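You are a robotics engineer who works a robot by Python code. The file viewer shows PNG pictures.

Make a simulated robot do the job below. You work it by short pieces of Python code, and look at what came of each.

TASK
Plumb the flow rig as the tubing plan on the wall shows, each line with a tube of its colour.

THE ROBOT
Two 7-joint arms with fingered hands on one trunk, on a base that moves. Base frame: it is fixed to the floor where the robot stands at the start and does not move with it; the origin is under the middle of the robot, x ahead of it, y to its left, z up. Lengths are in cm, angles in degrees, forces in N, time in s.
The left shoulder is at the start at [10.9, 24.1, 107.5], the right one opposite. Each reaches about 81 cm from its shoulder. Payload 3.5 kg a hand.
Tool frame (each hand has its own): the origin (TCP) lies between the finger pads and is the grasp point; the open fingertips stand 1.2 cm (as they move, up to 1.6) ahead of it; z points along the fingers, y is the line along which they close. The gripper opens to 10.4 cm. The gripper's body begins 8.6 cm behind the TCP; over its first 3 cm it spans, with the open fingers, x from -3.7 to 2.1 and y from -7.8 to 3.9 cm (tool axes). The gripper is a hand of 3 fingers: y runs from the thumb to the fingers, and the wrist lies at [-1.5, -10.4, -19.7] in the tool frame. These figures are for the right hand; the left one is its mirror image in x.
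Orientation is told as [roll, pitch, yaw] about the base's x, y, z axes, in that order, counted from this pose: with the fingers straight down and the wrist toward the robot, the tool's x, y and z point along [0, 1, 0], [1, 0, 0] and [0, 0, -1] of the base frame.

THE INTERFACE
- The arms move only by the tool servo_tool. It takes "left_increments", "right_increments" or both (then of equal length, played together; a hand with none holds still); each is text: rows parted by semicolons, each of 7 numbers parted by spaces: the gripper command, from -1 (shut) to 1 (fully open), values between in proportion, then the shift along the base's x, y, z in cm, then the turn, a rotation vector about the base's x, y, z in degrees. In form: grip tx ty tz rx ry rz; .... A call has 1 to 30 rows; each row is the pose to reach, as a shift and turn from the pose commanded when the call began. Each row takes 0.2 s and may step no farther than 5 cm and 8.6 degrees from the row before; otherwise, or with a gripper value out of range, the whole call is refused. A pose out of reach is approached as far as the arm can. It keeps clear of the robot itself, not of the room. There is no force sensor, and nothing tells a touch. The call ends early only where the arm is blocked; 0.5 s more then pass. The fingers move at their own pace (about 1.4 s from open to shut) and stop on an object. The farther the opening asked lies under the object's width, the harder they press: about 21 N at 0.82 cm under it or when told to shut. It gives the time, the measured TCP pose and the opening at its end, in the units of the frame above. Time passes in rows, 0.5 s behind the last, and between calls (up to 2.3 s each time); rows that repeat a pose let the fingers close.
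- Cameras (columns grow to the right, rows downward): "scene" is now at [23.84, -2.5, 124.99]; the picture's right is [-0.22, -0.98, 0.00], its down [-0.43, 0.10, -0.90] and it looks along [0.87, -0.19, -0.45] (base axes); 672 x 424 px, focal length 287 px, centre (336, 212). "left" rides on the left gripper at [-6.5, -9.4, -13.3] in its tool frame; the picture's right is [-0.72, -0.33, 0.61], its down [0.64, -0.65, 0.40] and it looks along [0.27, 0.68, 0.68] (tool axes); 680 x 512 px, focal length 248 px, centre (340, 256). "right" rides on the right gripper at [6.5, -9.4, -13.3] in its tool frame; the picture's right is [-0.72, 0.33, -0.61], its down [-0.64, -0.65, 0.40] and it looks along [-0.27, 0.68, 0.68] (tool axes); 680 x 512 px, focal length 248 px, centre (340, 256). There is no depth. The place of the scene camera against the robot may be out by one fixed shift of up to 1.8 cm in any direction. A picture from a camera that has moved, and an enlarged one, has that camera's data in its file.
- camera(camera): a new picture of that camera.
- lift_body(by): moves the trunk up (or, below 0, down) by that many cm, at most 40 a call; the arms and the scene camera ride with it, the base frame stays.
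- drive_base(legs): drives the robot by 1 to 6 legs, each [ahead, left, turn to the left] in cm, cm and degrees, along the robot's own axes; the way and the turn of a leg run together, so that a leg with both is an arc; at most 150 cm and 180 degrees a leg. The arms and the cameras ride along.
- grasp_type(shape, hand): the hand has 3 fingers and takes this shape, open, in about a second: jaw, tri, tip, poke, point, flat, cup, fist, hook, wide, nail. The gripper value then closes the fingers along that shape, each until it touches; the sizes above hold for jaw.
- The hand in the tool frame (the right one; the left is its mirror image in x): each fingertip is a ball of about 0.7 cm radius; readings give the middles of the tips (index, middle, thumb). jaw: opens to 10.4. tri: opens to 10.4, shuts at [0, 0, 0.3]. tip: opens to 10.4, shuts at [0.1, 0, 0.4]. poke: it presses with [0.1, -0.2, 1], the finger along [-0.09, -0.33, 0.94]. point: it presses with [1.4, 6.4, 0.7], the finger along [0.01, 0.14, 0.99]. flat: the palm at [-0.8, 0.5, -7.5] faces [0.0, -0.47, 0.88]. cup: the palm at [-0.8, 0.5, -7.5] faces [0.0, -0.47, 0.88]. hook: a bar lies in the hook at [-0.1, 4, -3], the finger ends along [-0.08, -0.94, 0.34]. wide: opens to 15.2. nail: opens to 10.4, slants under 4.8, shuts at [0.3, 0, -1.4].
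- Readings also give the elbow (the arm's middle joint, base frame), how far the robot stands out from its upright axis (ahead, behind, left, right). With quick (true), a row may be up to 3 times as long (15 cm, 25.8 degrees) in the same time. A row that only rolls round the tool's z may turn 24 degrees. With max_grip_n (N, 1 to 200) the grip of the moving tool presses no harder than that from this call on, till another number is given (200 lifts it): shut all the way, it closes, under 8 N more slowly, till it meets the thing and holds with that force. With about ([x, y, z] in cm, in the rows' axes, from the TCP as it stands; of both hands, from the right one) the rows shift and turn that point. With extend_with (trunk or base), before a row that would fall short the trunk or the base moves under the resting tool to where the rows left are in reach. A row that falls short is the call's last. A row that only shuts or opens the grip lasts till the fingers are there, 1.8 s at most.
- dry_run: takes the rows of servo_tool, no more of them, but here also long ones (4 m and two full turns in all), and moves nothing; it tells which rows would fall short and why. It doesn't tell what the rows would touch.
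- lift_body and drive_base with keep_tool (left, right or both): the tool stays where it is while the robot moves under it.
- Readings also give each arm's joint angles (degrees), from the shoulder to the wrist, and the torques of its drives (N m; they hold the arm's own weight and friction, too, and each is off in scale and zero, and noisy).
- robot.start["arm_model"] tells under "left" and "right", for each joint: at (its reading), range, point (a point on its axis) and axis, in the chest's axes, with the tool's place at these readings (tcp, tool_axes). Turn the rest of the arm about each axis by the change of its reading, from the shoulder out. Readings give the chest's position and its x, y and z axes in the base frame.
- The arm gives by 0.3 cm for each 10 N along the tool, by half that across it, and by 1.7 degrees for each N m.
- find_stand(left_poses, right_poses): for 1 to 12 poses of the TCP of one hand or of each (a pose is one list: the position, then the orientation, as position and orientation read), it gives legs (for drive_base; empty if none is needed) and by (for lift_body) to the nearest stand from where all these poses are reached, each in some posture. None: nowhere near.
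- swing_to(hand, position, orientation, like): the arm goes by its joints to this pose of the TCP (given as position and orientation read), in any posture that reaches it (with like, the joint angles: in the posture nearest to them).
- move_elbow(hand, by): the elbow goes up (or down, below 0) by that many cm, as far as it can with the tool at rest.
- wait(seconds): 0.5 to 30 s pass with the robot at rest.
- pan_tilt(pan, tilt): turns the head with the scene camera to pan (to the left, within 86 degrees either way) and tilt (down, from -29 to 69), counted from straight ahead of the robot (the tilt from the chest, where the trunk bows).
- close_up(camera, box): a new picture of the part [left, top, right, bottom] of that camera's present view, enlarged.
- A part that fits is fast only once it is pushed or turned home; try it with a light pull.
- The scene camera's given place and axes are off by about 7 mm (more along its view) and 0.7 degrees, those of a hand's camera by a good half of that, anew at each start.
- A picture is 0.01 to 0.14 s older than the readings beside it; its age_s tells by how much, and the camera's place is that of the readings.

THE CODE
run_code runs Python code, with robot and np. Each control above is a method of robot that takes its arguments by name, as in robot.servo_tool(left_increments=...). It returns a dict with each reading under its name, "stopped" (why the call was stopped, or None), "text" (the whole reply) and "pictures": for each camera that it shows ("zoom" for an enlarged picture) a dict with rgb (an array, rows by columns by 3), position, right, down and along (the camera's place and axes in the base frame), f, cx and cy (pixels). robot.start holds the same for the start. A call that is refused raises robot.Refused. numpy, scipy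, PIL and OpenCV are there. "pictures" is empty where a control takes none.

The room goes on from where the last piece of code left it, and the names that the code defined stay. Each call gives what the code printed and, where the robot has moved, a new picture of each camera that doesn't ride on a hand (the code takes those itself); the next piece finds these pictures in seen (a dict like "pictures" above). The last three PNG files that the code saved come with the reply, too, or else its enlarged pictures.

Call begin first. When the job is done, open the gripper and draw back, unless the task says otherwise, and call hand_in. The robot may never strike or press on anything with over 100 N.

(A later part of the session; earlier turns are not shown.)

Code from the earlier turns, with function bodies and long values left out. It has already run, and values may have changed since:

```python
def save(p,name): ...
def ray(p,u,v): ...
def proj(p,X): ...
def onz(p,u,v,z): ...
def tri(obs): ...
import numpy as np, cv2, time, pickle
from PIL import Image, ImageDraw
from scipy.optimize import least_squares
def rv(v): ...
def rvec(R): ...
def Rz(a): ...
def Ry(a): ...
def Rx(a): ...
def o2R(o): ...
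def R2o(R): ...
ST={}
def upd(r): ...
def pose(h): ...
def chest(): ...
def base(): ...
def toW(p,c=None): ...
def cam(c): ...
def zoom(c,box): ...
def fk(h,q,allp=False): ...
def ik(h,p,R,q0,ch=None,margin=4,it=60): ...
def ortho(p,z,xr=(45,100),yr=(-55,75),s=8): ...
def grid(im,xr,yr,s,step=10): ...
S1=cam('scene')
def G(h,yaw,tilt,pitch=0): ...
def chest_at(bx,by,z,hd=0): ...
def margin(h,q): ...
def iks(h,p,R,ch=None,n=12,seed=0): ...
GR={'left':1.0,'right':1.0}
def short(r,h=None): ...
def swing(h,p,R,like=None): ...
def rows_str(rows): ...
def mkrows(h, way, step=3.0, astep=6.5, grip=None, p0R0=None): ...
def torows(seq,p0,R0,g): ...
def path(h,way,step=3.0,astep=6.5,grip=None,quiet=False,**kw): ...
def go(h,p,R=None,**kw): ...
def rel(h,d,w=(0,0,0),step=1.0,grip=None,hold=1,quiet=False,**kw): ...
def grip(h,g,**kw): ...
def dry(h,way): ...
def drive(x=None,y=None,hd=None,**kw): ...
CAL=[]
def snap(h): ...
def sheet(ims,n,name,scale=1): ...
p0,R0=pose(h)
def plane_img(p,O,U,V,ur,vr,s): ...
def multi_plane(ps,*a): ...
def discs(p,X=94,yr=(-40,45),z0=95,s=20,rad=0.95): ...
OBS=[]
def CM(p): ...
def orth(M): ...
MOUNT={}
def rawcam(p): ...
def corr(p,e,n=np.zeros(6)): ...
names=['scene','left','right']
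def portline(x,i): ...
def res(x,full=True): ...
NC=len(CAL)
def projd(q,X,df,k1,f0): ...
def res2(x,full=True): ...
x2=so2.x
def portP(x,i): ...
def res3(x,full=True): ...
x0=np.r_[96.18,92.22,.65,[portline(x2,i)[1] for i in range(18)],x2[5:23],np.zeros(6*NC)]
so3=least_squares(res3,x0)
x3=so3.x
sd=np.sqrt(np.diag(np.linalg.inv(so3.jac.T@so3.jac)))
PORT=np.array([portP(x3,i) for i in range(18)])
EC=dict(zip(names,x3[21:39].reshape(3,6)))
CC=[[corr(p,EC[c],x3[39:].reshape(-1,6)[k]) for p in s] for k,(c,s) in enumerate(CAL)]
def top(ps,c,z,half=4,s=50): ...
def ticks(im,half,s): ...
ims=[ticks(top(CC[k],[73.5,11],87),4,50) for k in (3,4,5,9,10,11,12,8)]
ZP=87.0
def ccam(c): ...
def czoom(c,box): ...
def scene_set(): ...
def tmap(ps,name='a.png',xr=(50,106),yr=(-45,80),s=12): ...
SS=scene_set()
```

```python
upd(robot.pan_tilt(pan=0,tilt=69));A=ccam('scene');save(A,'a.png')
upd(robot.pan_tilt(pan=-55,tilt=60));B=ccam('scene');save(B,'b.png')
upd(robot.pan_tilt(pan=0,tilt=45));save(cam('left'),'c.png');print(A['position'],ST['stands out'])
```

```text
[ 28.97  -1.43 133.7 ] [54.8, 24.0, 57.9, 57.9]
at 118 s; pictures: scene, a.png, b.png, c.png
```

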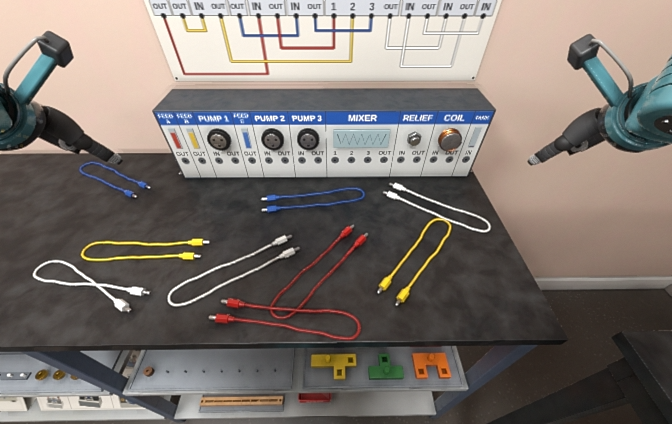

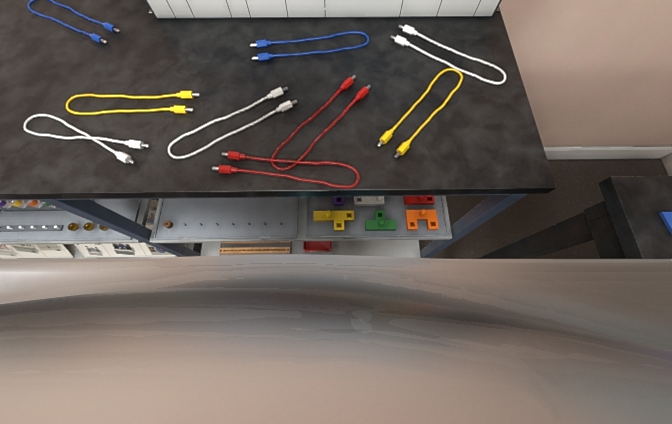

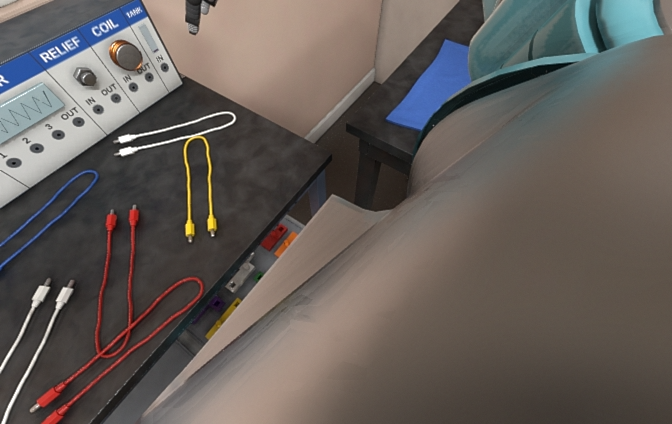

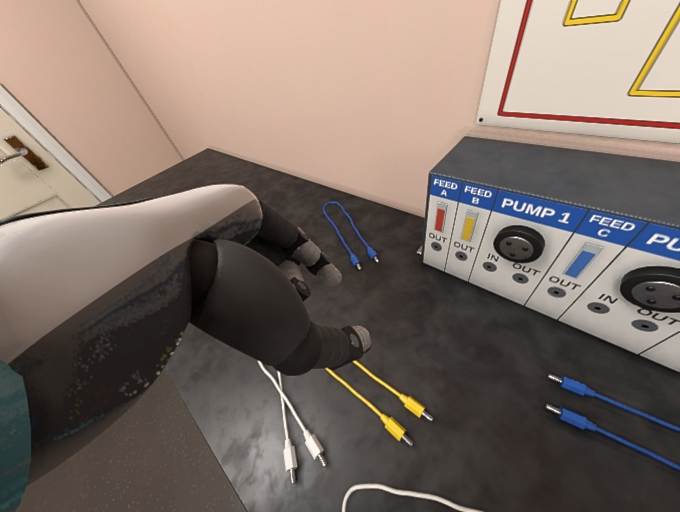

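```python
R0w=dict(R0);
for k in('position','right','down','along'): R0w[k]=np.array(R0[k])
for z in (5,20,30): print(z,[onz(R0w,u,v,z)[:2].round(1) for u,v in((20,397),(50,410),(68,455),(58,500))])
S1c=corr(S1,EC['scene'])
print('leg foot',onz(S1c,452,392,0),'bench leg',onz(S1c,420,366,0),onz(S1c,186,372,0))
print('side table corner',tri([(S1c,557,239),(A,599,181),(B,347,126)]))
print('edge',onz(S1c,522,255,86.35),onz(S1c,100,259,86.35))
for cz in (110,116,122):
  ch=chest_at(20,0,cz);print('chest',cz)
  for y in (-50,-40,-30,-20,-10):
    S=[(q,P) for q,P in iks('right',[94.6,y,92.3],G('right',0,42),ch,n=8) if q[5]<0]
    print('  ',y,[(int(P[3][2]),int(q[3]),int(q[5]),int(q[6])) for q,P in S])
```

```text
Traceback (most recent call last):
  File "code23", line 2, in <module>
    R0w=dict(R0);
ValueError: dictionary update sequence element #0 has length 3; 2 is required
at 118 s; pictures: none, as the robot has not moved
```

```python
R0w=dict(position=np.array([31.55,-16.93,144.89]),right=np.array([0.33,-0.72,0.61]),down=np.array([-0.65,-0.64,-0.4]),along=np.array([0.68,-0.27,-0.68]),f=248.1,cx=340,cy=256)
for z in (5,20,30): print(z,[onz(R0w,u,v,z)[:2].round(1) for u,v in((20,397),(50,410),(68,455),(58,500))])
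S1c=corr(S1,EC['scene'])
print('leg foot',onz(S1c,452,392,0),'bench leg',onz(S1c,420,366,0),onz(S1c,186,372,0))
print('side table corner',tri([(S1c,557,239),(A,599,181),(B,347,126)]))
print('edge',onz(S1c,522,255,86.35),onz(S1c,100,259,86.35))
for cz in (110,116,122):
  ch=chest_at(20,0,cz);print('chest',cz)
  for y in (-50,-40,-30,-20,-10):
    S=[(q,P) for q,P in iks('right',[94.6,y,92.3],G('right',0,42),ch,n=8) if q[5]<0]
    print('  ',y,[(int(P[3][2]),int(q[3]),int(q[5]),int(q[6])) for q,P in S])
```

```text
5 [array([22.1,  7.4]), array([22.2, -2.1]), array([ 14.5, -16.4]), array([  5.1, -23.3])]
20 [array([23.1,  4.8]), array([23.2, -3.7]), array([ 16.4, -16.5]), array([  7.9, -22.7])]
30 [array([23.7,  3.1]), array([23.9, -4.7]), array([ 17.6, -16.5]), array([  9.8, -22.2])]
leg foot [ 45.53 -49.85   0.  ] bench leg [ 55.38 -38.77   0.  ] [53.37 61.91  0.  ]
side table corner (array([ 49.09, -42.84,  94.  ]), [0.3, 0.34, 0.26])
edge [ 51.31 -41.13  86.35] [50.46 46.92 86.35]
chest 110
   -50 [(98, 63, -57, 65), (112, 63, -57, 143), (95, 63, -72, 87), (98, 63, -55, 64), (100, 63, -52, 61)]
   -40 [(95, 71, -66, 76), (111, 71, -74, 149), (93, 71, -81, 94), (95, 71, -66, 76), (97, 71, -59, 71)]
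   -30 [(93, 72, -76, 89), (106, 72, -90, 147), (93, 72, -87, 100), (93, 72, -76, 90), (94, 72, -73, 88)]
   -20 [(94, 64, -87, 105), (101, 64, -100, 137), (94, 64, -90, 108), (94, 64, -86, 105), (94, 64, -84, 104)]
   -10 [(99, 45, -93, 125), (99, 45, -93, 124), (99, 45, -93, 124), (99, 45, -93, 124)]
chest 116
   -50 [(103, 49, -47, 75), (115, 49, -49, 146), (101, 49, -58, 89), (103, 49, -47, 75), (104, 49, -44, 73)]
   -40 [(100, 59, -58, 86), (115, 59, -64, 154), (98, 59, -67, 95), (100, 59, -58, 86), (102, 60, -50, 80)]
   -30 [(99, 60, -68, 99), (114, 60, -75, 158), (98, 60, -72, 103), (99, 60, -68, 99), (100, 60, -64, 96)]
   -20 [(100, 51, -78, 115), (111, 51, -84, 156), (101, 51, -75, 113), (100, 51, -77, 114), (101, 51, -75, 113)]
   -10 [(109, 17, -79, 141), (109, 16, -79, 144), (109, 17, -79, 141), (109, 17, -79, 141), (109, 17, -79, 141)]
chest 122
   -50 [(112, 14, -36, 106), (112, 8, -34, 126), (112, 14, -39, 108), (112, 14, -36, 106), (112, 14, -35, 106)]
   -40 [(107, 40, -49, 101), (106, 40, -51, 103), (107, 40, -48, 101), (108, 40, -43, 98)]
   -30 [(106, 40, -59, 113), (116, 40, -64, 157), (106, 40, -57, 112), (106, 40, -58, 113), (107, 41, -54, 111)]
   -20 [(110, 22, -65, 132), (113, 22, -68, 151), (110, 22, -63, 131), (110, 22, -64, 132), (110, 22, -63, 131)]
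   -10 []
at 118 s; pictures: none, as the robot has not moved
```

```python
print([onz(S1c,u,v,94).round(1) for u,v in((557,239),(620,330),(670,400),(670,238))])
go('right',[72,-28,112],G('right',40,35),quiet=True)
r=drive(21,5,0)
r=upd(robot.lift_body(by=-6));short(r);print(chest()[0])
TILT=42
FT=np.array([0.1,0,0.3])
def ftip(h): return FT*np.array([1 if h=='right' else -1,1,1])
def grasp_pose(h,c,yaw,tilt=TILT,back=0.15,z=87.05):
    R=G(h,yaw,tilt);a=Rz(yaw)[:,0]
    return np.array([c[0],c[1],z])-a*back-R@ftip(h),R
p,R=grasp_pose('right',[88.0,-16.2],58)
print(dry('right',[(p+[0,0,5],R),(p,R),(p+[-3,0,6],R),(PORT[14]+[-6,0,0],G('right',0,TILT)),(PORT[14]+[-1.5,0,0],G('right',0,TILT))]))
GR['right']=-0.47
go('right',p+[0,0,5],R)
save(cam('right'),'a.png')
```

```text
[array([ 49.4, -43.2,  94. ]), array([ 32.3, -43.1,  94. ]), array([ 23.7, -43.2,  94. ]), array([ 49.6, -64.7,  94. ])]
base [21.33  5.21  0.2 ] None
left p [ 73.11  38.88 106.03] w 3.75 q [ 71.  67. -49. 128.  45. -99. 116.] elb [ 42.  56. 114.]
right p [ 75.24 -23.   106.08] w 3.8 q [ 70.  61. -48. 127.  43. -92. 113.] elb [ 44. -44. 111.]
[ 26.46   4.87 118.35]
every row is in reach
right fingertips at the last pose, as now bent (base frame): [[84.5, -51.1, 91.9], [81.4, -47.2, 95.0], [85.8, -46.2, 91.9]]
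right p [ 87.8  -16.47  92.16] w 2.65 q [ 61.  44. -57.  91.  33. -49.  96.] elb [ 48. -38. 105.]
["right joints allow a turn about the tool's z of: [110.0, -40.0]"]
  err 0.11 cm 0.3 deg
at 124 s; pictures: scene, a.png
```

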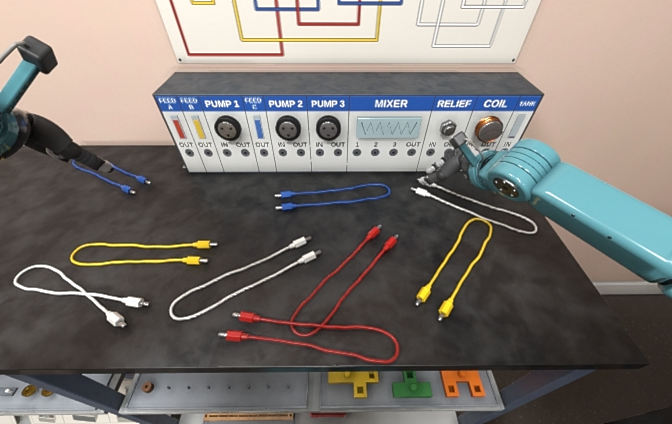

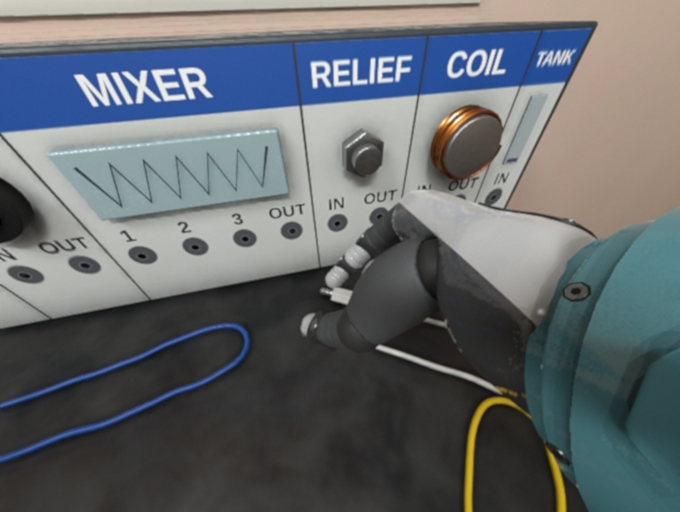

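```python
r=upd(robot.move_elbow(hand='right',by=10));short(r,'right')
go('left',[70,40,116],G('left',-40,30),quiet=True)
lib5=r'''
HB=1.1;RH=0.735;LS=1.3;RS=0.3
def plugR(yaw,pitch=0,roll=0): return Rz(yaw)@Ry(-pitch)@Rx(roll)
def plug_lines(c,R,eye):
    c=np.array(c,float);e=R.T@(eye-c);L=[]
    V=[np.array([0,RH*np.cos(k*np.pi/3),RH*np.sin(k*np.pi/3)]) for k in range(6)];X=np.array([1.,0,0])
    vis=[((V[k]+V[(k+1)%6])@(e-(V[k]+V[(k+1)%6])/2))>0 for k in range(6)]
    for k in range(6):
        if vis[k] or vis[k-1]: L.append((V[k]-HB*X,V[k]+HB*X))
        for s in(-1,1):
            if vis[k] or s*e[0]>HB: L.append((V[k]+s*HB*X,V[(k+1)%6]+s*HB*X))
    n=np.cross(X,e);n/=np.linalg.norm(n);m=np.cross(n,X)
    for s in(-1,1):
        L.append((HB*X+s*RS*n,(HB+LS-.12)*X+s*RS*n));L.append((-HB*X+s*.47*n,-(HB+.95)*X+s*.33*n))
    an=np.linspace(0,2*np.pi,13)
    for a,b in zip(an[:-1],an[1:]): L.append(tuple((HB+LS)*X+.2*(n*np.cos(t)+m*np.sin(t)) for t in(a,b)))
    return [(c+R@a,c+R@b) for a,b in L]
def dline(im,p,a,b,col):
    u,v=proj(p,a)-.5,proj(p,b)-.5
    if np.abs(np.r_[u,v]).max()<5000: cv2.line(im,tuple(int(x) for x in u*16),tuple(int(x) for x in v*16),col,1,cv2.LINE_AA,4)
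def dplug(im,p,c,R,col=(0,255,0)):
    for a,b in plug_lines(c,R,p['position']): dline(im,p,a,b,col)
    return im
def dcirc(im,p,c,U,V,r,col=(255,0,255)):
    an=np.linspace(0,2*np.pi,25);P=[np.array(c)+r*(np.array(U)*np.cos(t)+np.array(V)*np.sin(t)) for t in an]
    for a,b in zip(P[:-1],P[1:]): dline(im,p,a,b,col)
def dball(im,p,c,r,col=(255,255,0)):
    d=c-p['position'];U=np.cross(d,[0,0,1.]);U/=np.linalg.norm(U);V=np.cross(d,U);V/=np.linalg.norm(V);dcirc(im,p,c,U,V,r,col)
def tips(h):
    p,R=pose(h);return p+np.array(ST[h+'_fingertips'])@R.T
def look(c,X,half=4.0):
    f=ccam(c);uv=proj(f,X);H,W=f['rgb'].shape[:2];dist=(np.array(X)-f['position'])@f['along']
    hh=float(np.clip(half*f['f']/dist,H/14,H/2));hw=hh*W/H
    u=np.clip(uv[0],hw,W-hw);v=np.clip(uv[1],hh,H-hh)
    return czoom(c,[u-hw,v-hh,u+hw,v+hh])
'''
open('lib5.py','w').write(lib5);exec(lib5)
z=look('scene',[89,-17,88],5);im=z['rgb'].copy()
dplug(im,z,[88.0,-16.2,87],plugR(58));dplug(im,z,[91.5,-18.3,87],plugR(58))
for t in tips('right'): dball(im,z,t,.7)
z2=look('right',pose('right')[0],4);im2=z2['rgb'].copy()
for t in tips('right'): dball(im2,z2,t,.7)
sheet([im,im2],2,'a.png');print(ST['right_fingertips'])
```

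```text
right p [ 87.8  -16.47  92.21] w 2.65 q [  93.   48. -104.   91.   33.  -36.  126.] elb [ 50. -40. 115.]
[[0.04, 2.14, 0.44], [-0.9, -0.48, -4.67], [0.05, -2.16, 0.27]]
at 127 s; pictures: scene, a.png
```

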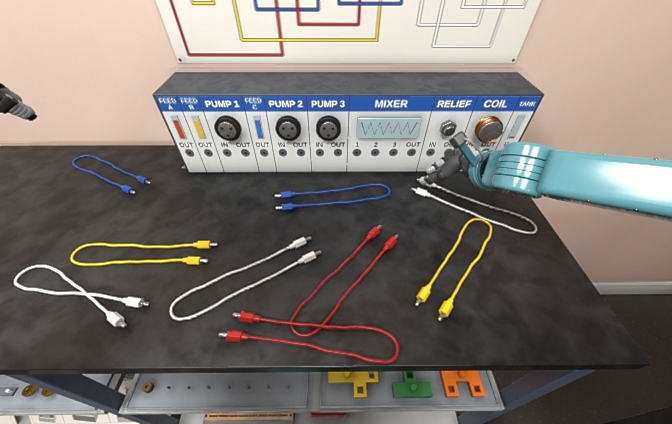

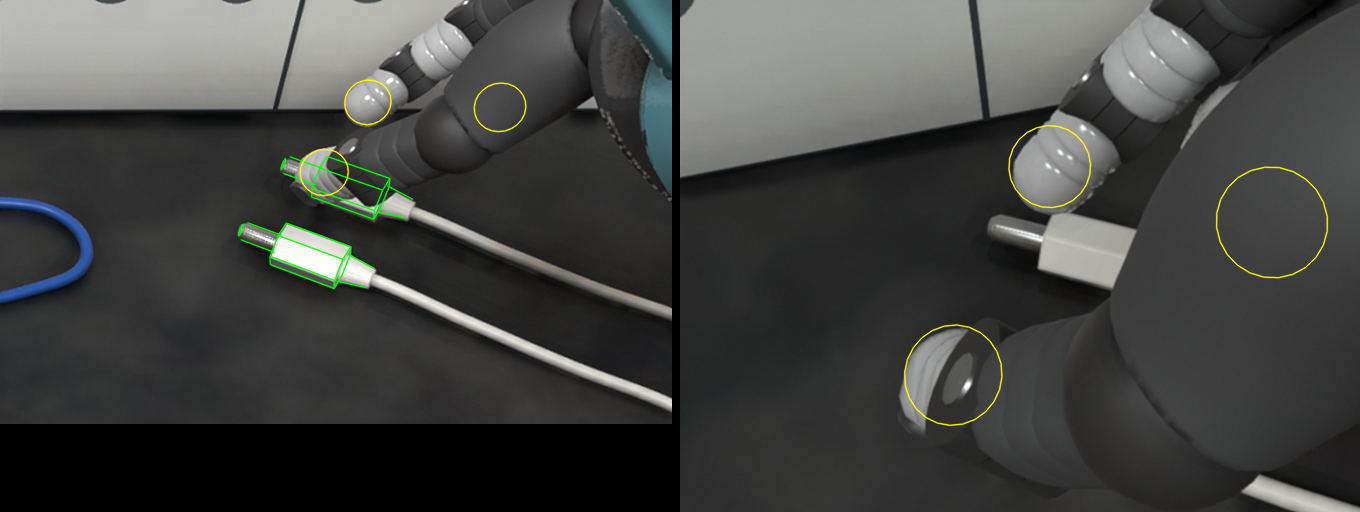

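```python
def two(h,X=None,half=3.5,plugs=(),name='a.png',balls=True,cams=None):
    X=pose(h)[0] if X is None else X;ims=[];zs=[]
    for c in (cams or ('scene',h)):
        z=look(c,X,half);im=z['rgb'].copy();zs.append(z)
        for c_,R_ in plugs: dplug(im,z,c_,R_)
        if balls:
            for t in tips(h)[[0,2]]: dball(im,z,t,.7)
        ims.append(im)
    sheet(ims,len(ims),name);return zs
p,R=grasp_pose('right',[88.0,-16.2],58)
go('right',p+[0,0,0.7],R,step=1.0)
print(tips('right'),ST['right_fingertips'],ST['right_joint torques'])
two('right');
```

```text
right p [ 87.53 -16.78  87.85] w 2.65 q [  85.   47. -102.   88.   26.  -33.  129.] elb [ 51. -39. 112.]
["right joints allow a turn about the tool's z of: [100.0, -100.0]"]
  err 0.34 cm 0.2 deg
[[ 89.51 -17.65  87.55]
 [ 85.1  -19.75  90.71]
 [ 85.82 -15.45  87.69]] [[0.04, 2.14, 0.44], [-0.9, -0.48, -4.67], [0.05, -2.16, 0.27]] [12.43, 1.42, 5.72, 0.25, -0.51, 0.27, 0.09]
at 129 s; pictures: scene, a.png
```

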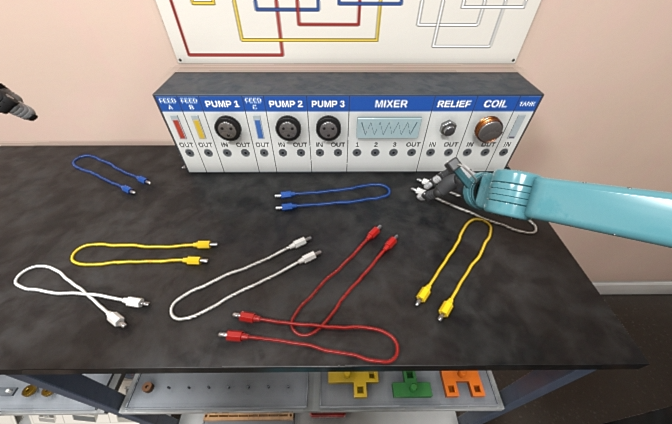

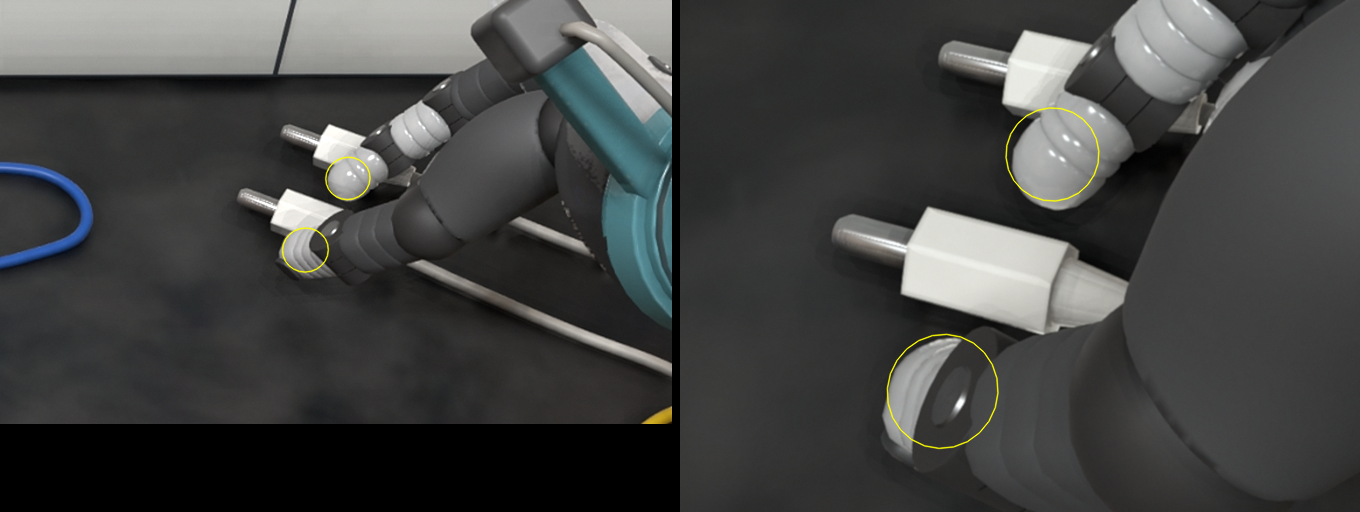

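```python
h='right'
rel(h,[.25,.2,0],quiet=True)
for i in range(4):
    rel(h,[0,0,-.15],quiet=True);print(pose(h)[0],rvec(pose(h)[1]@R.T),ST['right_fingertips'],ST['right_joint torques'])
print(tips(h))
two('right');
```

```text
[ 87.86 -16.52  87.71] [ 0.14  0.03 -0.2 ] [[0.04, 2.14, 0.44], [-0.9, -0.48, -4.67], [0.05, -2.16, 0.27]] [12.65, 1.26, 5.89, 0.1, -0.52, 0.37, 0.08]
[ 87.99 -16.52  87.66] [ 0.14  0.03 -0.2 ] [[0.04, 2.14, 0.44], [-0.9, -0.48, -4.67], [0.05, -2.16, 0.27]] [12.8, 1.71, 5.62, 0.2, -0.46, 0.29, 0.0]
[ 88.08 -16.36  87.52] [ 0.11  0.17 -0.1 ] [[0.04, 2.14, 0.44], [-0.9, -0.48, -4.67], [0.05, -2.16, 0.27]] [13.18, 1.15, 5.46, -0.04, -0.43, 0.33, 0.07]
[ 87.95 -16.42  87.2 ] [ 0.19  0.12 -0.  ] [[0.04, 2.14, 0.44], [-0.9, -0.48, -4.67], [0.05, -2.16, 0.27]] [12.67, 1.49, 5.95, -0.15, -0.53, 0.19, 0.06]
[[ 89.94 -17.28  86.89]
 [ 85.54 -19.4   90.06]
 [ 86.24 -15.09  87.04]]
at 131 s; pictures: scene, a.png
```

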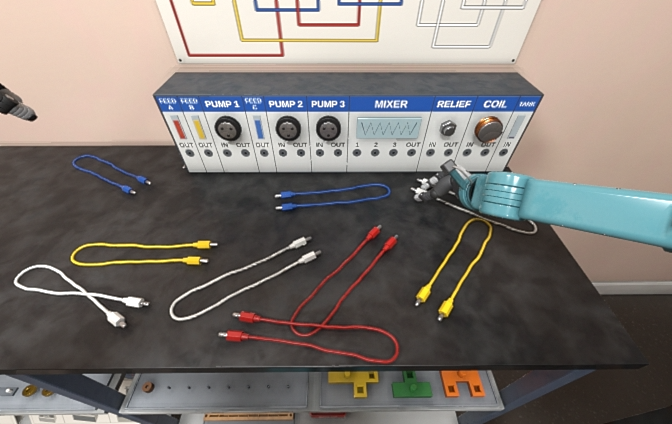

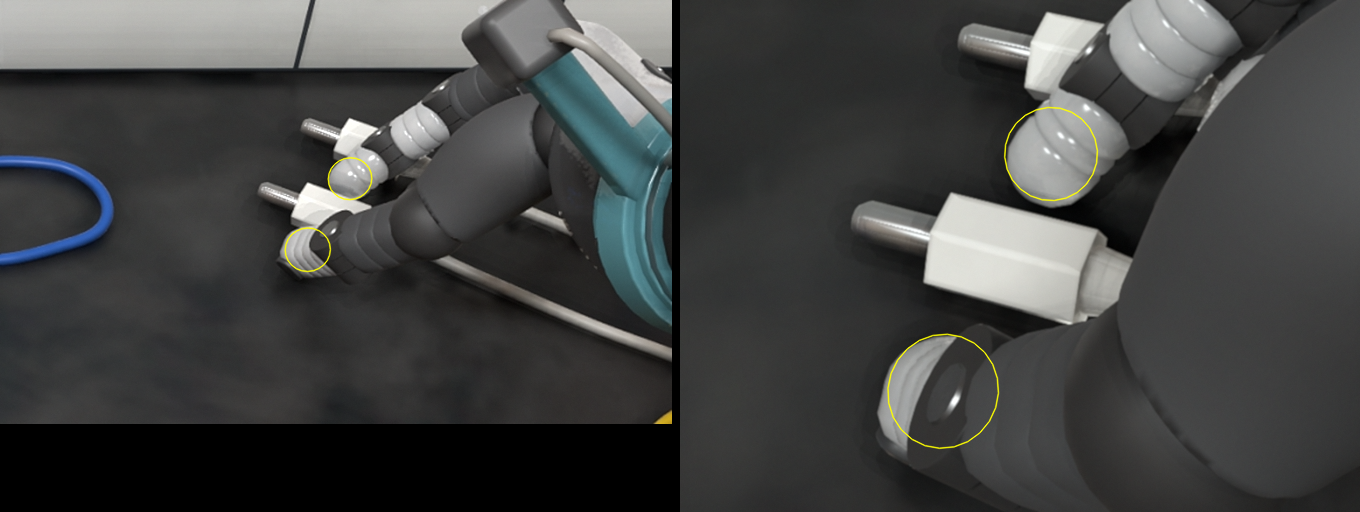

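```python
grip(h,-1);print(ST['right_fingertips'],ST['right_joint torques'])
z=two('right',balls=False,name='a.png')
rel(h,[0,0,2.0],step=0.5);print(ST['right_fingertips'])
z=two('right',balls=False,name='b.png')
```

```text
right p [ 88.17 -16.11  87.96] w 0.56 q [  86.   45. -102.   86.   25.  -32.  130.] elb [ 51. -38. 112.]
["right joints allow a turn about the tool's z of: [100.0, -90.0]"]
[[0.2, 0.57, 0.32], [-0.88, -0.38, -5.54], [-0.43, -0.5, 0.12]] [6.69, 3.98, -0.05, -0.98, 0.38, -1.05, -0.36]
right p [ 88.05 -16.43  89.27] w 0.01 q [  88.   46. -103.   88.   28.  -34.  128.] elb [ 51. -39. 113.]
["right joints allow a turn about the tool's z of: [100.0, -100.0]"]
[[0.04, 0.54, 0.4], [-0.91, -0.37, -4.76], [-0.1, -0.62, 0.32]]
at 135 s; pictures: scene, a.png, b.png
```

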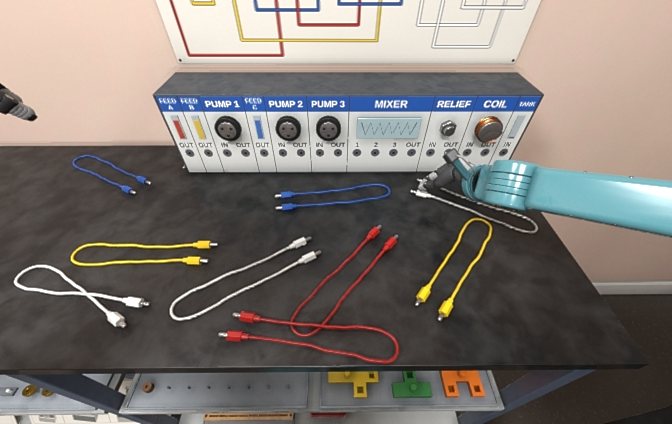

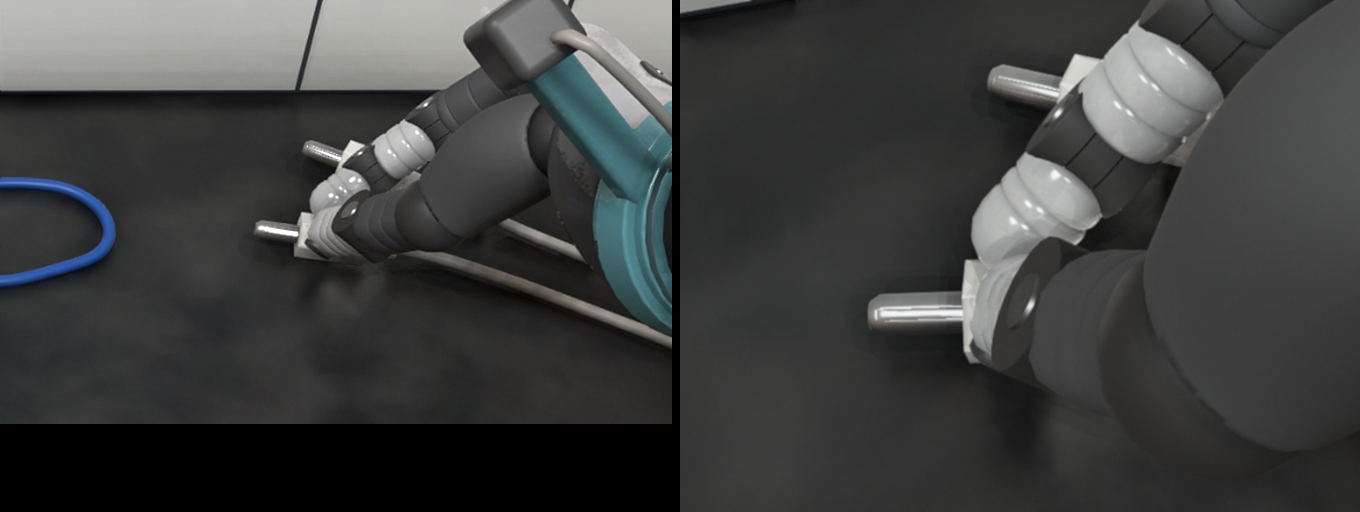

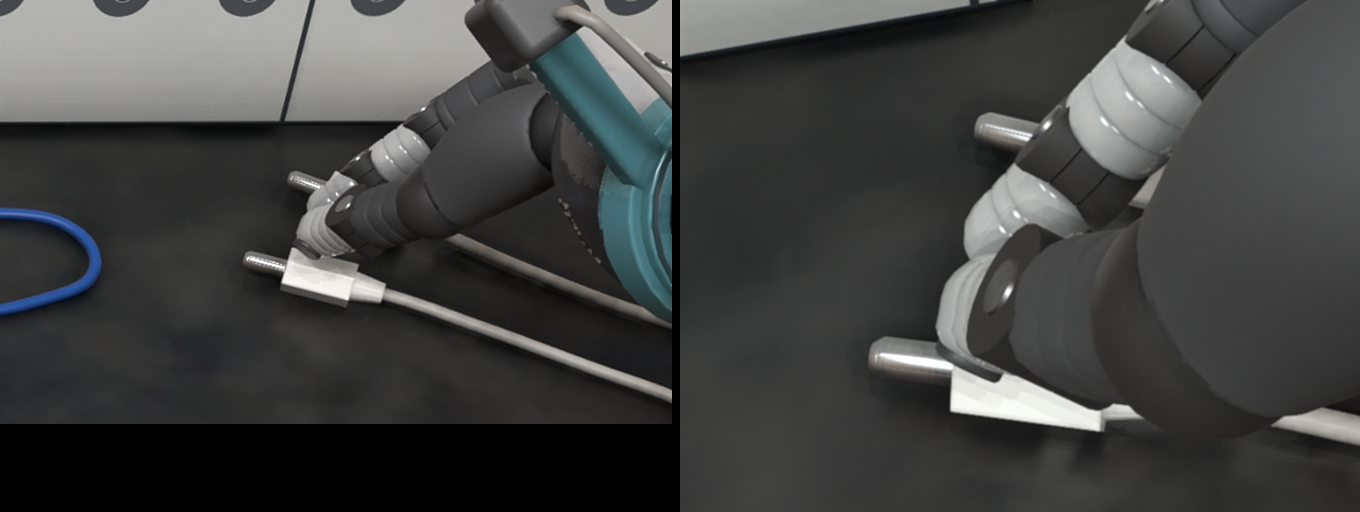

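```python
rel(h,[-2,0,5],grip=-0.5,quiet=True)
Rv=G('right',100,0)
go(h,[68,-8,108],Rv)
go('left',[70,30,114],G('left',-40,30),quiet=True)
Rv=G('right',165,-10)
print(dry(h,[([66,-4,112],Rv)]))
```

```text
right p [ 68.27  -8.2  108.06] w 2.63 q [ 131.   44. -107.  125.   77.  -70.   75.] elb [ 49. -38. 130.]
["right joints allow a turn about the tool's z of: [140.0, -210.0]"]
  err 0.34 cm 0.1 deg
every row is in reach
right fingertips at the last pose, as now bent (base frame): [[63.1, -20.3, 111.6], [61.9, -22.3, 116.8], [61.0, -23.8, 111.7]]
at 140 s; pictures: scene
```

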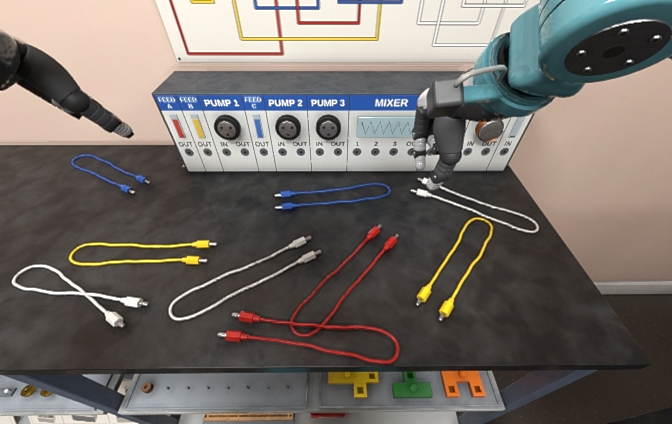

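```python
Rv=G('right',165,25)
go(h,[66,-4,112],Rv)
def prof(h,half=4,s=50,ax='x'):
    p,R=pose(h);z=look('scene',p-R[:,2]*1.5,half+1.5)
    U=R[:,1] if ax=='x' else R[:,0]
    return ticks(plane_img(z,p-R[:,2]*2,U,R[:,2],(-half,half),(-half,half),s)[0],half,s)
ims=[]
for sh in('tip','nail','jaw'):
    upd(robot.grasp_type(shape=sh,hand=h))
    for g in(-0.5,-0.74):
        grip(h,g,quiet=True);upd(robot.wait(seconds=0.5));ims.append(prof(h));print(sh,g,ST['right_width'],ST['right_fingertips'])
sheet([ims[i] for i in(0,2,4,1,3,5)],3,'a.png')
p,R=pose(h);d=R.T@(ccam('scene')['position']-p);print(d/np.linalg.norm(d))
```

```text
right p [ 65.78  -4.03 111.96] w 2.63 q [109.  40. -85.  90. 133. -75. -16.] elb [ 53. -36. 123.]
["right joints allow a turn about the tool's z of: [170.0, -70.0]"]
  err 0.23 cm 0.2 deg
tip -0.5 2.43 [[0.02, 1.84, 0.41], [-0.91, -0.37, -4.76], [-0.07, -2.09, 0.23]]
tip -0.74 1.39 [[0.14, 1.47, 0.43], [-0.93, -0.38, -4.72], [-0.03, -1.51, 0.27]]
nail -0.5 2.58 [[0.23, 2.01, -1.39], [-0.93, -0.38, -4.72], [0.22, -2.16, -1.46]]
nail -0.74 1.39 [[0.36, 1.44, -1.39], [-0.93, -0.38, -4.72], [0.31, -1.5, -1.48]]
jaw -0.5 2.78 [[0.6, 1.96, 0.35], [-1.05, 2.03, 0.38], [0.04, -2.07, 0.3]]
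jaw -0.74 1.45 [[0.57, 1.47, 0.46], [-1.14, 1.44, 0.41], [-0.08, -1.56, 0.32]]
[ 0.99  0.   -0.15]
at 160 s; pictures: scene, a.png
```

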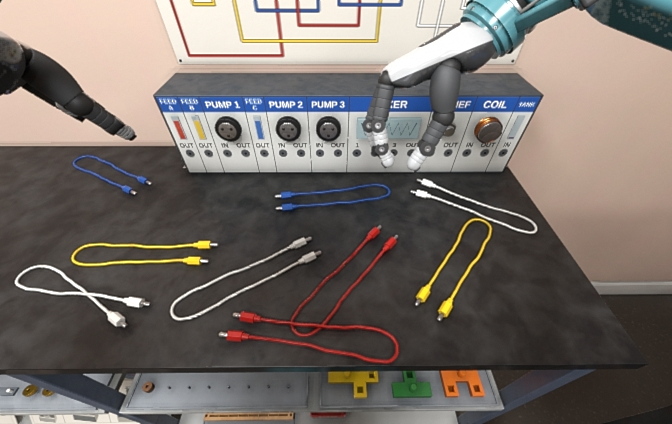

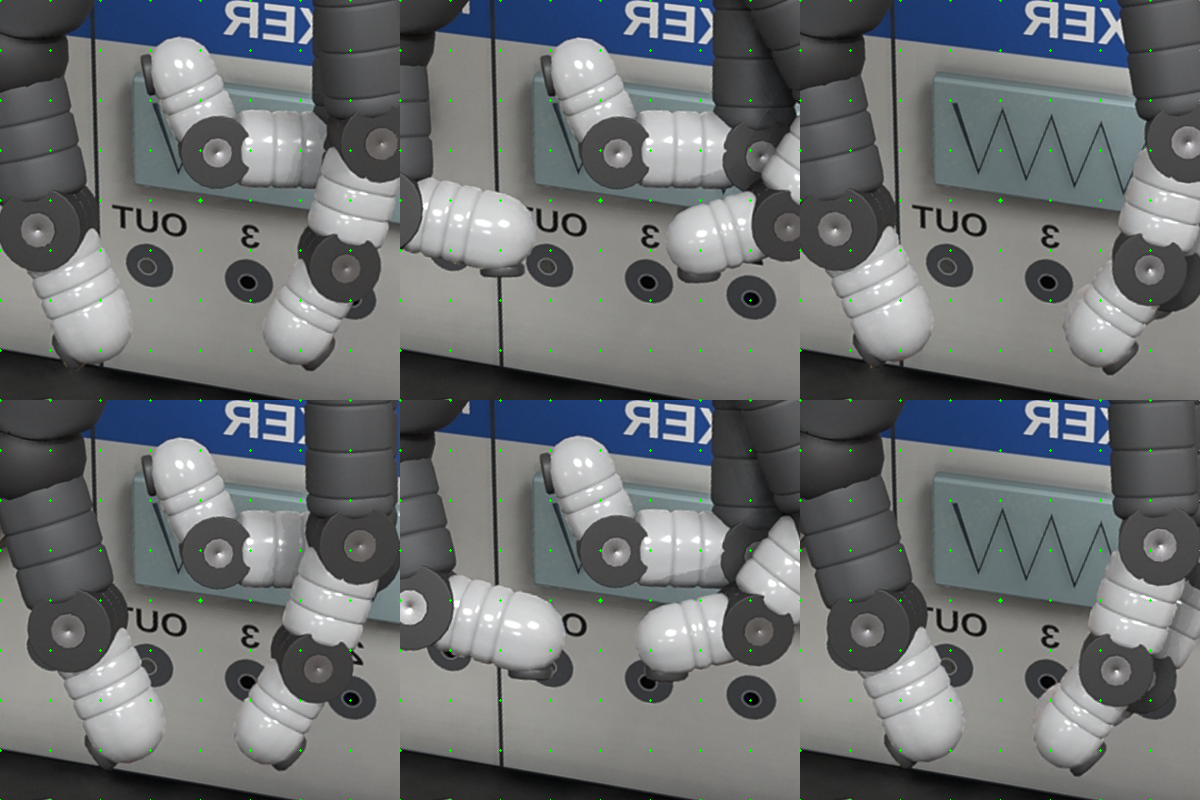

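```python
def tq(h,n=2):
    T=[ST[h+'_joint torques']]
    for i in range(n-1): upd(robot.wait(seconds=0.5));T.append(ST[h+'_joint torques'])
    return np.mean(T,0)
def force(h,dt):
    T,RT,P,AX=fk(h,ST[h+'_joint angles'],True);cp,cR=chest()
    J=np.cross(AX,T-P)/100;w=1/np.array([.5,.5,.4,.4,.08,.08,.06])
    return -cR@np.linalg.lstsq(J*w[:,None],np.array(dt)*w,rcond=None)[0]
upd(robot.grasp_type(shape='tip',hand=h));GR[h]=-0.47
p,R=grasp_pose(h,[79,-13],58)
path(h,[(np.array([72,-10,104.]),G(h,100,30)),(p+[0,0,4],R)]);go(h,p+[0,0,.6],R,step=1)
t0=tq(h,3);z0=pose(h)[0][2]
for i in range(12):
    rel(h,[0,0,-.12],quiet=True);F=force(h,tq(h,2)-t0)
    print(round(z0-.12*(i+1),2),pose(h)[0][2].round(2),F,ST['right_fingertips'][0],ST['right_fingertips'][2])
    if F[2]>4: break
two(h);rel(h,[0,0,3])
```

```text
right p [ 78.82 -13.15  91.05] w 2.77 q [  86.   55. -101.  115.   19.  -51.  137.] elb [ 48. -42. 113.]
["right joints allow a turn about the tool's z of: [100.0, -360.0]"]
  err 0.26 cm 0.4 deg
right p [ 78.71 -13.43  88.07] w 2.77 q [  82.   54. -102.  111.   13.  -49.  140.] elb [ 47. -42. 112.]
["right joints allow a turn about the tool's z of: [100.0, -50.0]"]
  err 0.28 cm 0.2 deg
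87.94 87.78 [ 0.23 -0.02 -0.17] [0.03, 2.09, 0.41] [-0.08, -2.15, 0.33]
87.82 87.79 [ 2.04  1.1  -1.24] [0.03, 2.09, 0.41] [-0.08, -2.15, 0.33]
87.7 87.7 [ 0.97  0.44 -0.53] [0.03, 2.09, 0.41] [-0.08, -2.15, 0.33]
87.58 87.62 [ 0.95  0.27 -0.52] [0.03, 2.09, 0.41] [-0.08, -2.15, 0.33]
87.46 87.46 [ 0.56  0.38 -0.62] [0.03, 2.09, 0.41] [-0.08, -2.15, 0.33]
87.34 87.4 [ 1.49  0.69 -0.9 ] [0.03, 2.09, 0.41] [-0.08, -2.15, 0.33]
87.22 87.25 [ 0.81  0.22 -0.33] [0.03, 2.09, 0.41] [-0.08, -2.15, 0.33]
87.1 87.14 [2.92 0.75 0.24] [0.03, 2.09, 0.41] [0.08, -2.1, 0.27]
86.98 87.11 [0.97 0.84 3.21] [0.02, 2.01, 0.43] [0.02, -2.15, 0.27]
86.86 87.14 [2.34 0.73 4.3 ] [-0.01, 2.04, 0.34] [0.04, -2.14, 0.29]
right p [ 78.61 -13.62  89.68] w 2.89 q [  85.   55. -102.  114.   16.  -50.  139.] elb [ 48. -42. 113.]
["right joints allow a turn about the tool's z of: [100.0, -50.0]"]
at 179 s; pictures: scene, a.png
```

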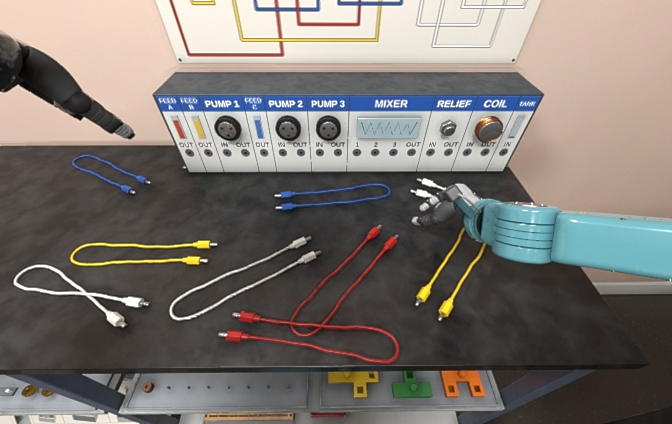

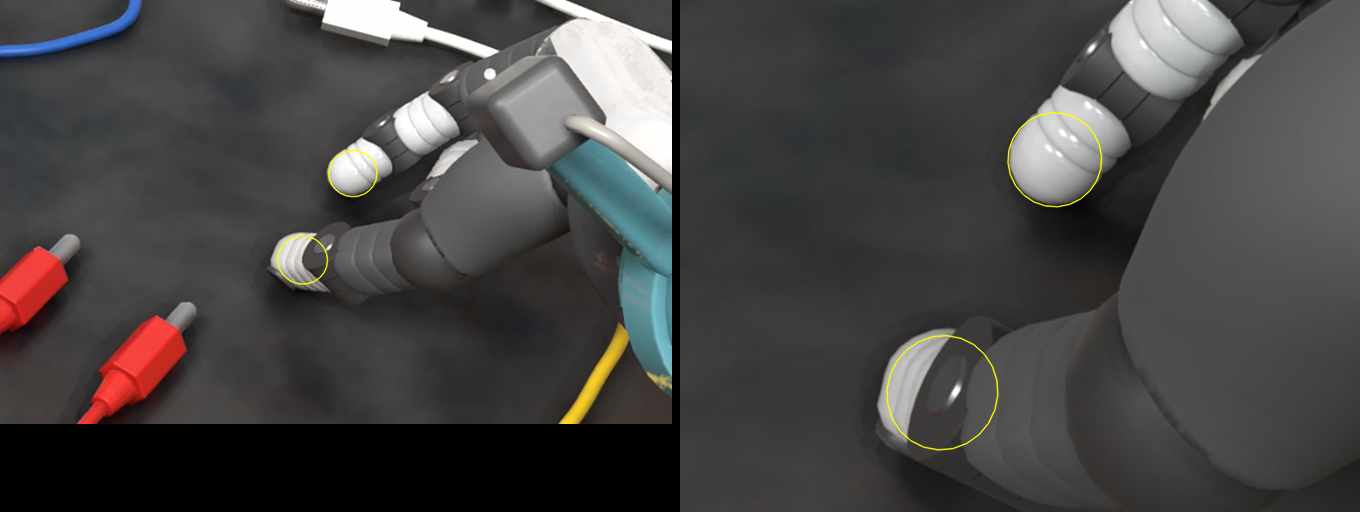

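```python
go(h,[76,-20,100],G(h,58,50),quiet=True)
lib6=r'''
def gradimg(p,sig):
    g=cv2.GaussianBlur(np.sqrt(p['rgb'].astype(np.float32)),(0,0),sig)
    return cv2.Sobel(g,cv2.CV_32F,1,0)/8*sig,cv2.Sobel(g,cv2.CV_32F,0,1)/8*sig
def edge_pts(c,R,eye,parts='bsc'):
    e=R.T@(eye-c);X=np.array([1.,0,0]);L=[]
    V=[np.array([0,RH*np.cos(k*np.pi/3),RH*np.sin(k*np.pi/3)]) for k in range(6)]
    vis=[((V[k]+V[(k+1)%6])@(e-(V[k]+V[(k+1)%6])/2))>0 for k in range(6)]
    if 'b' in parts or 'f' in parts:
      for k in range(6):
        if vis[k]!=vis[k-1]: L.append((V[k]-HB*X,V[k]+HB*X,10))
        for s in((-1,1) if 'b' in parts else (1,)):
            if vis[k]!=(s*e[0]>HB): L.append((V[k]+s*HB*X,V[(k+1)%6]+s*HB*X,3))
    n=np.cross(X,e);n/=np.linalg.norm(n);m=np.cross(n,X)
    for s in(-1,1):
        if 's' in parts: L.append(((HB+.4)*X+s*RS*n,(HB+LS-.15)*X+s*RS*n,4))
        if 'c' in parts: L.append((-(HB+.35)*X+s*.42*n,-(HB+.95)*X+s*.33*n,3));L.append((-(HB+1.1)*X+s*.22*n,-(HB+1.8)*X+s*.22*n,3))
    A=[];D=[]
    for a,b,k in L:
        t=(np.arange(k)+.5)/k;A.append(a+t[:,None]*(b-a));D.append(np.tile(b-a,(k,1)))
    return c+np.concatenate(A)@R.T,np.concatenate(D)@R.T
def escore(p,gr,c,R,parts='bsc',cap=1.0):
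    A,D=edge_pts(c,R,p['position'],parts);u=proj(p,A);d=proj(p,A+.01*D)-u;d/=np.linalg.norm(d,axis=1)[:,None]+1e-9
    u=(u-.5).astype(np.float32)[None]
    gx=cv2.remap(gr[0],u[...,0],u[...,1],cv2.INTER_LINEAR)[0];gy=cv2.remap(gr[1],u[...,0],u[...,1],cv2.INTER_LINEAR)[0]
    g=np.linalg.norm(gx*d[:,1:]-gy*d[:,:1],axis=1);return np.mean(g/(g+cap))
from scipy.optimize import minimize
def fit_table(zs,c,yaw,freez=False):
    x=np.array([c[0],c[1],yaw/20.,0.,0.])
    f=lambda x:(np.array([x[0],x[1],ZP+(x[3] if freez else 0)]),plugR(x[2]*20,x[4]*20 if freez else 0))
    for sg in(.3,.12,.04):
        gr=[gradimg(z,max(1,sg*z['f']/np.linalg.norm(z['position']-f(x)[0]))) for z in zs]
        n=5 if freez else 3
        def cost(y):
            xx=x.copy();xx[:n]=y;return -np.mean([escore(z,g,*f(xx)) for z,g in zip(zs,gr)])
        so=minimize(cost,x[:n],method='Nelder-Mead',options=dict(initial_simplex=np.r_[[x[:n]],x[:n]+np.eye(n)*sg*1.5],xatol=.005,fatol=1e-4));x[:n]=so.x
    return f(x)[0],x[2]*20,f(x)[1],-so.fun
def find(c,yaw,cams=('scene',),name='a.png',freez=False):
    zs=[look(k,[c[0],c[1],ZP],4) for k in cams];c,yaw,R,sc=fit_table(zs,c,yaw,freez)
    sheet([dplug(z['rgb'].copy(),z,c,R) for z in zs],len(zs),name);print('plug',c,round(yaw,1),'score %.2f'%sc,R[:,0]);return c,yaw
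'''
open('lib6.py','w').write(lib6);exec(lib6)
c,yaw=find([87.9,-16.1],68,('scene','right'))
c2,yaw2=find([91.5,-18.3],58,('scene','right'),'b.png',True)
```

```text
plug [ 87.49 -16.2   87.  ] 67.6 score 0.65 [0.38 0.92 0.  ]
plug [ 91.46 -18.42  86.89] 44.8 score 0.61 [ 0.7   0.69 -0.18]
at 180 s; pictures: scene, a.png, b.png
```

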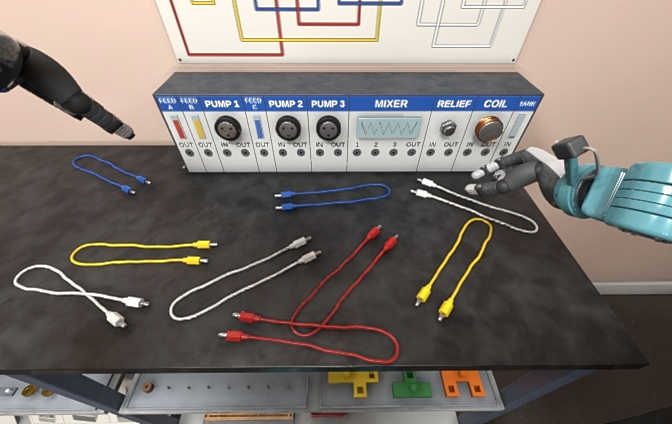

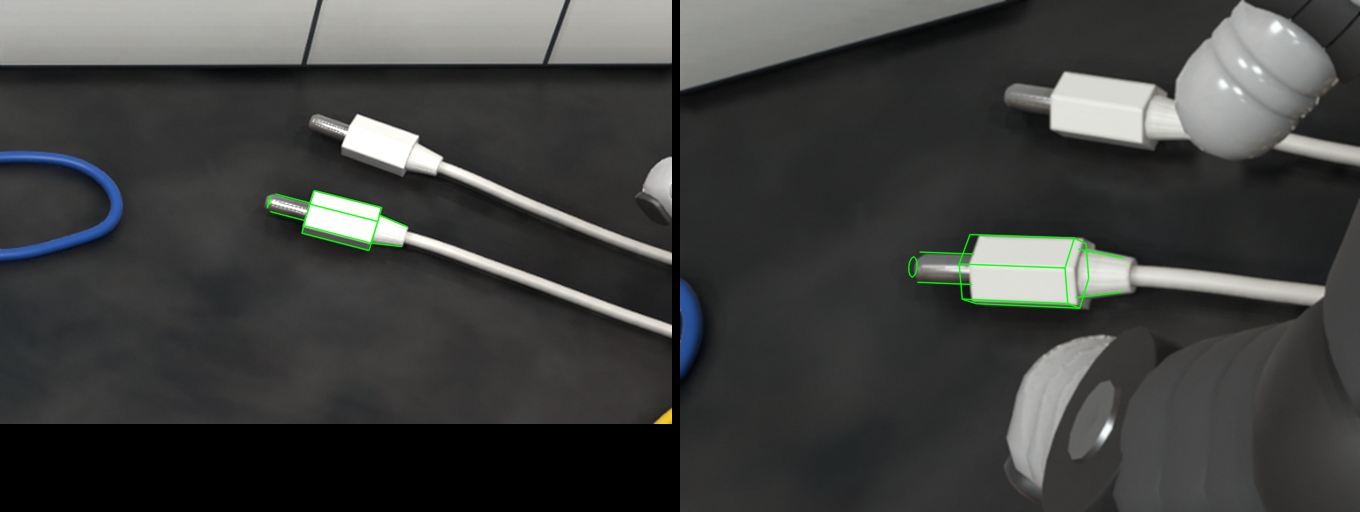

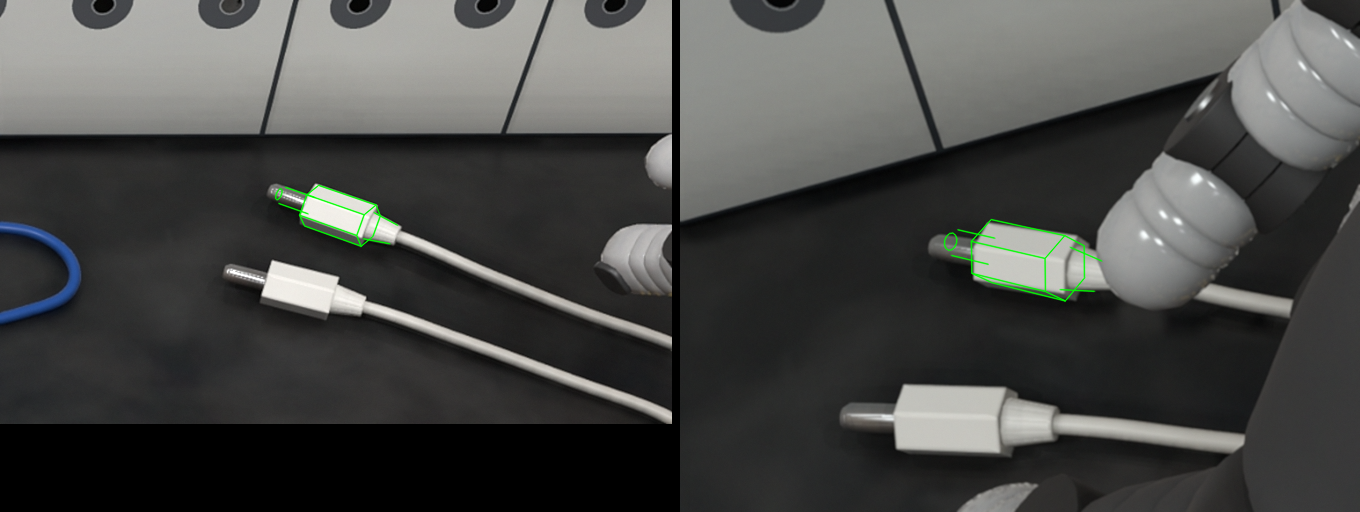

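```python
def settle(h,p,R,tol=0.15,n=2):
    for i in range(n):
        q,Q=pose(h);d=p-q;w=rvec(R@Q.T)
        if np.linalg.norm(d)<tol and np.linalg.norm(w)<0.5: break
        rel(h,d*.8,w*.8,quiet=True)
def touchdown(h,maxd=0.9,thr=2.5):
    t0=tq(h,3);z0=pose(h)[0][2];f0=np.array(ST[h+'_fingertips'])
    for i in range(int(maxd/.12)):
        rel(h,[0,0,-.12],quiet=True);F=force(h,tq(h,2)-t0);df=np.abs(np.array(ST[h+'_fingertips'])-f0)[[0,2]].max()
        if F[2]>thr: break
    print('touch cmd %.2f z %.2f'%(z0-.12*(i+1),pose(h)[0][2]),F,df)
TILT=52
p,R=grasp_pose(h,c,yaw,TILT,back=0.25)
path(h,[(p+[0,0,4],R)]);go(h,p+[0,0,.5],R,step=1,quiet=True);settle(h,p+[0,0,.5],R)
touchdown(h)
two(h,name='a.png')
grip(h,-1,max_grip_n=6);print(ST['right_fingertips'])
two(h,balls=False,name='b.png')
rel(h,[0,0,2.0],step=0.5);print(ST['right_fingertips'])
z=two('right',balls=False,name='c.png')
```

```text
right p [ 87.32 -16.74  91.26] w 2.85 q [  88.   52. -104.   86.   30.  -13.  125.] elb [ 49. -41. 113.]
["right joints allow a turn about the tool's z of: [110.0, -80.0]"]
  err 0.12 cm 0.2 deg
touch cmd 86.98 z 87.00 [-1.85 -0.66  3.9 ] 0.1200000000000001
right p [ 87.21 -16.63  86.99] w 0.97 q [ 78.  49. -96.  81.  23. -11. 126.] elb [ 49. -40. 110.]
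["right joints allow a turn about the tool's z of: [100.0, -70.0]"]
[[0.14, 1.26, 0.49], [-0.94, -0.43, -4.7], [0.11, -1.39, 0.3]]
right p [ 87.12 -16.54  88.97] w 0.0 q [  82.   50. -100.   83.   24.  -12.  128.] elb [ 49. -40. 111.]
["right joints allow a turn about the tool's z of: [110.0, -70.0]"]
[[0.12, 0.6, 0.39], [-0.91, -0.3, -4.67], [-0.02, -0.92, 0.37]]
at 192 s; pictures: scene, a.png, b.png, c.png
```

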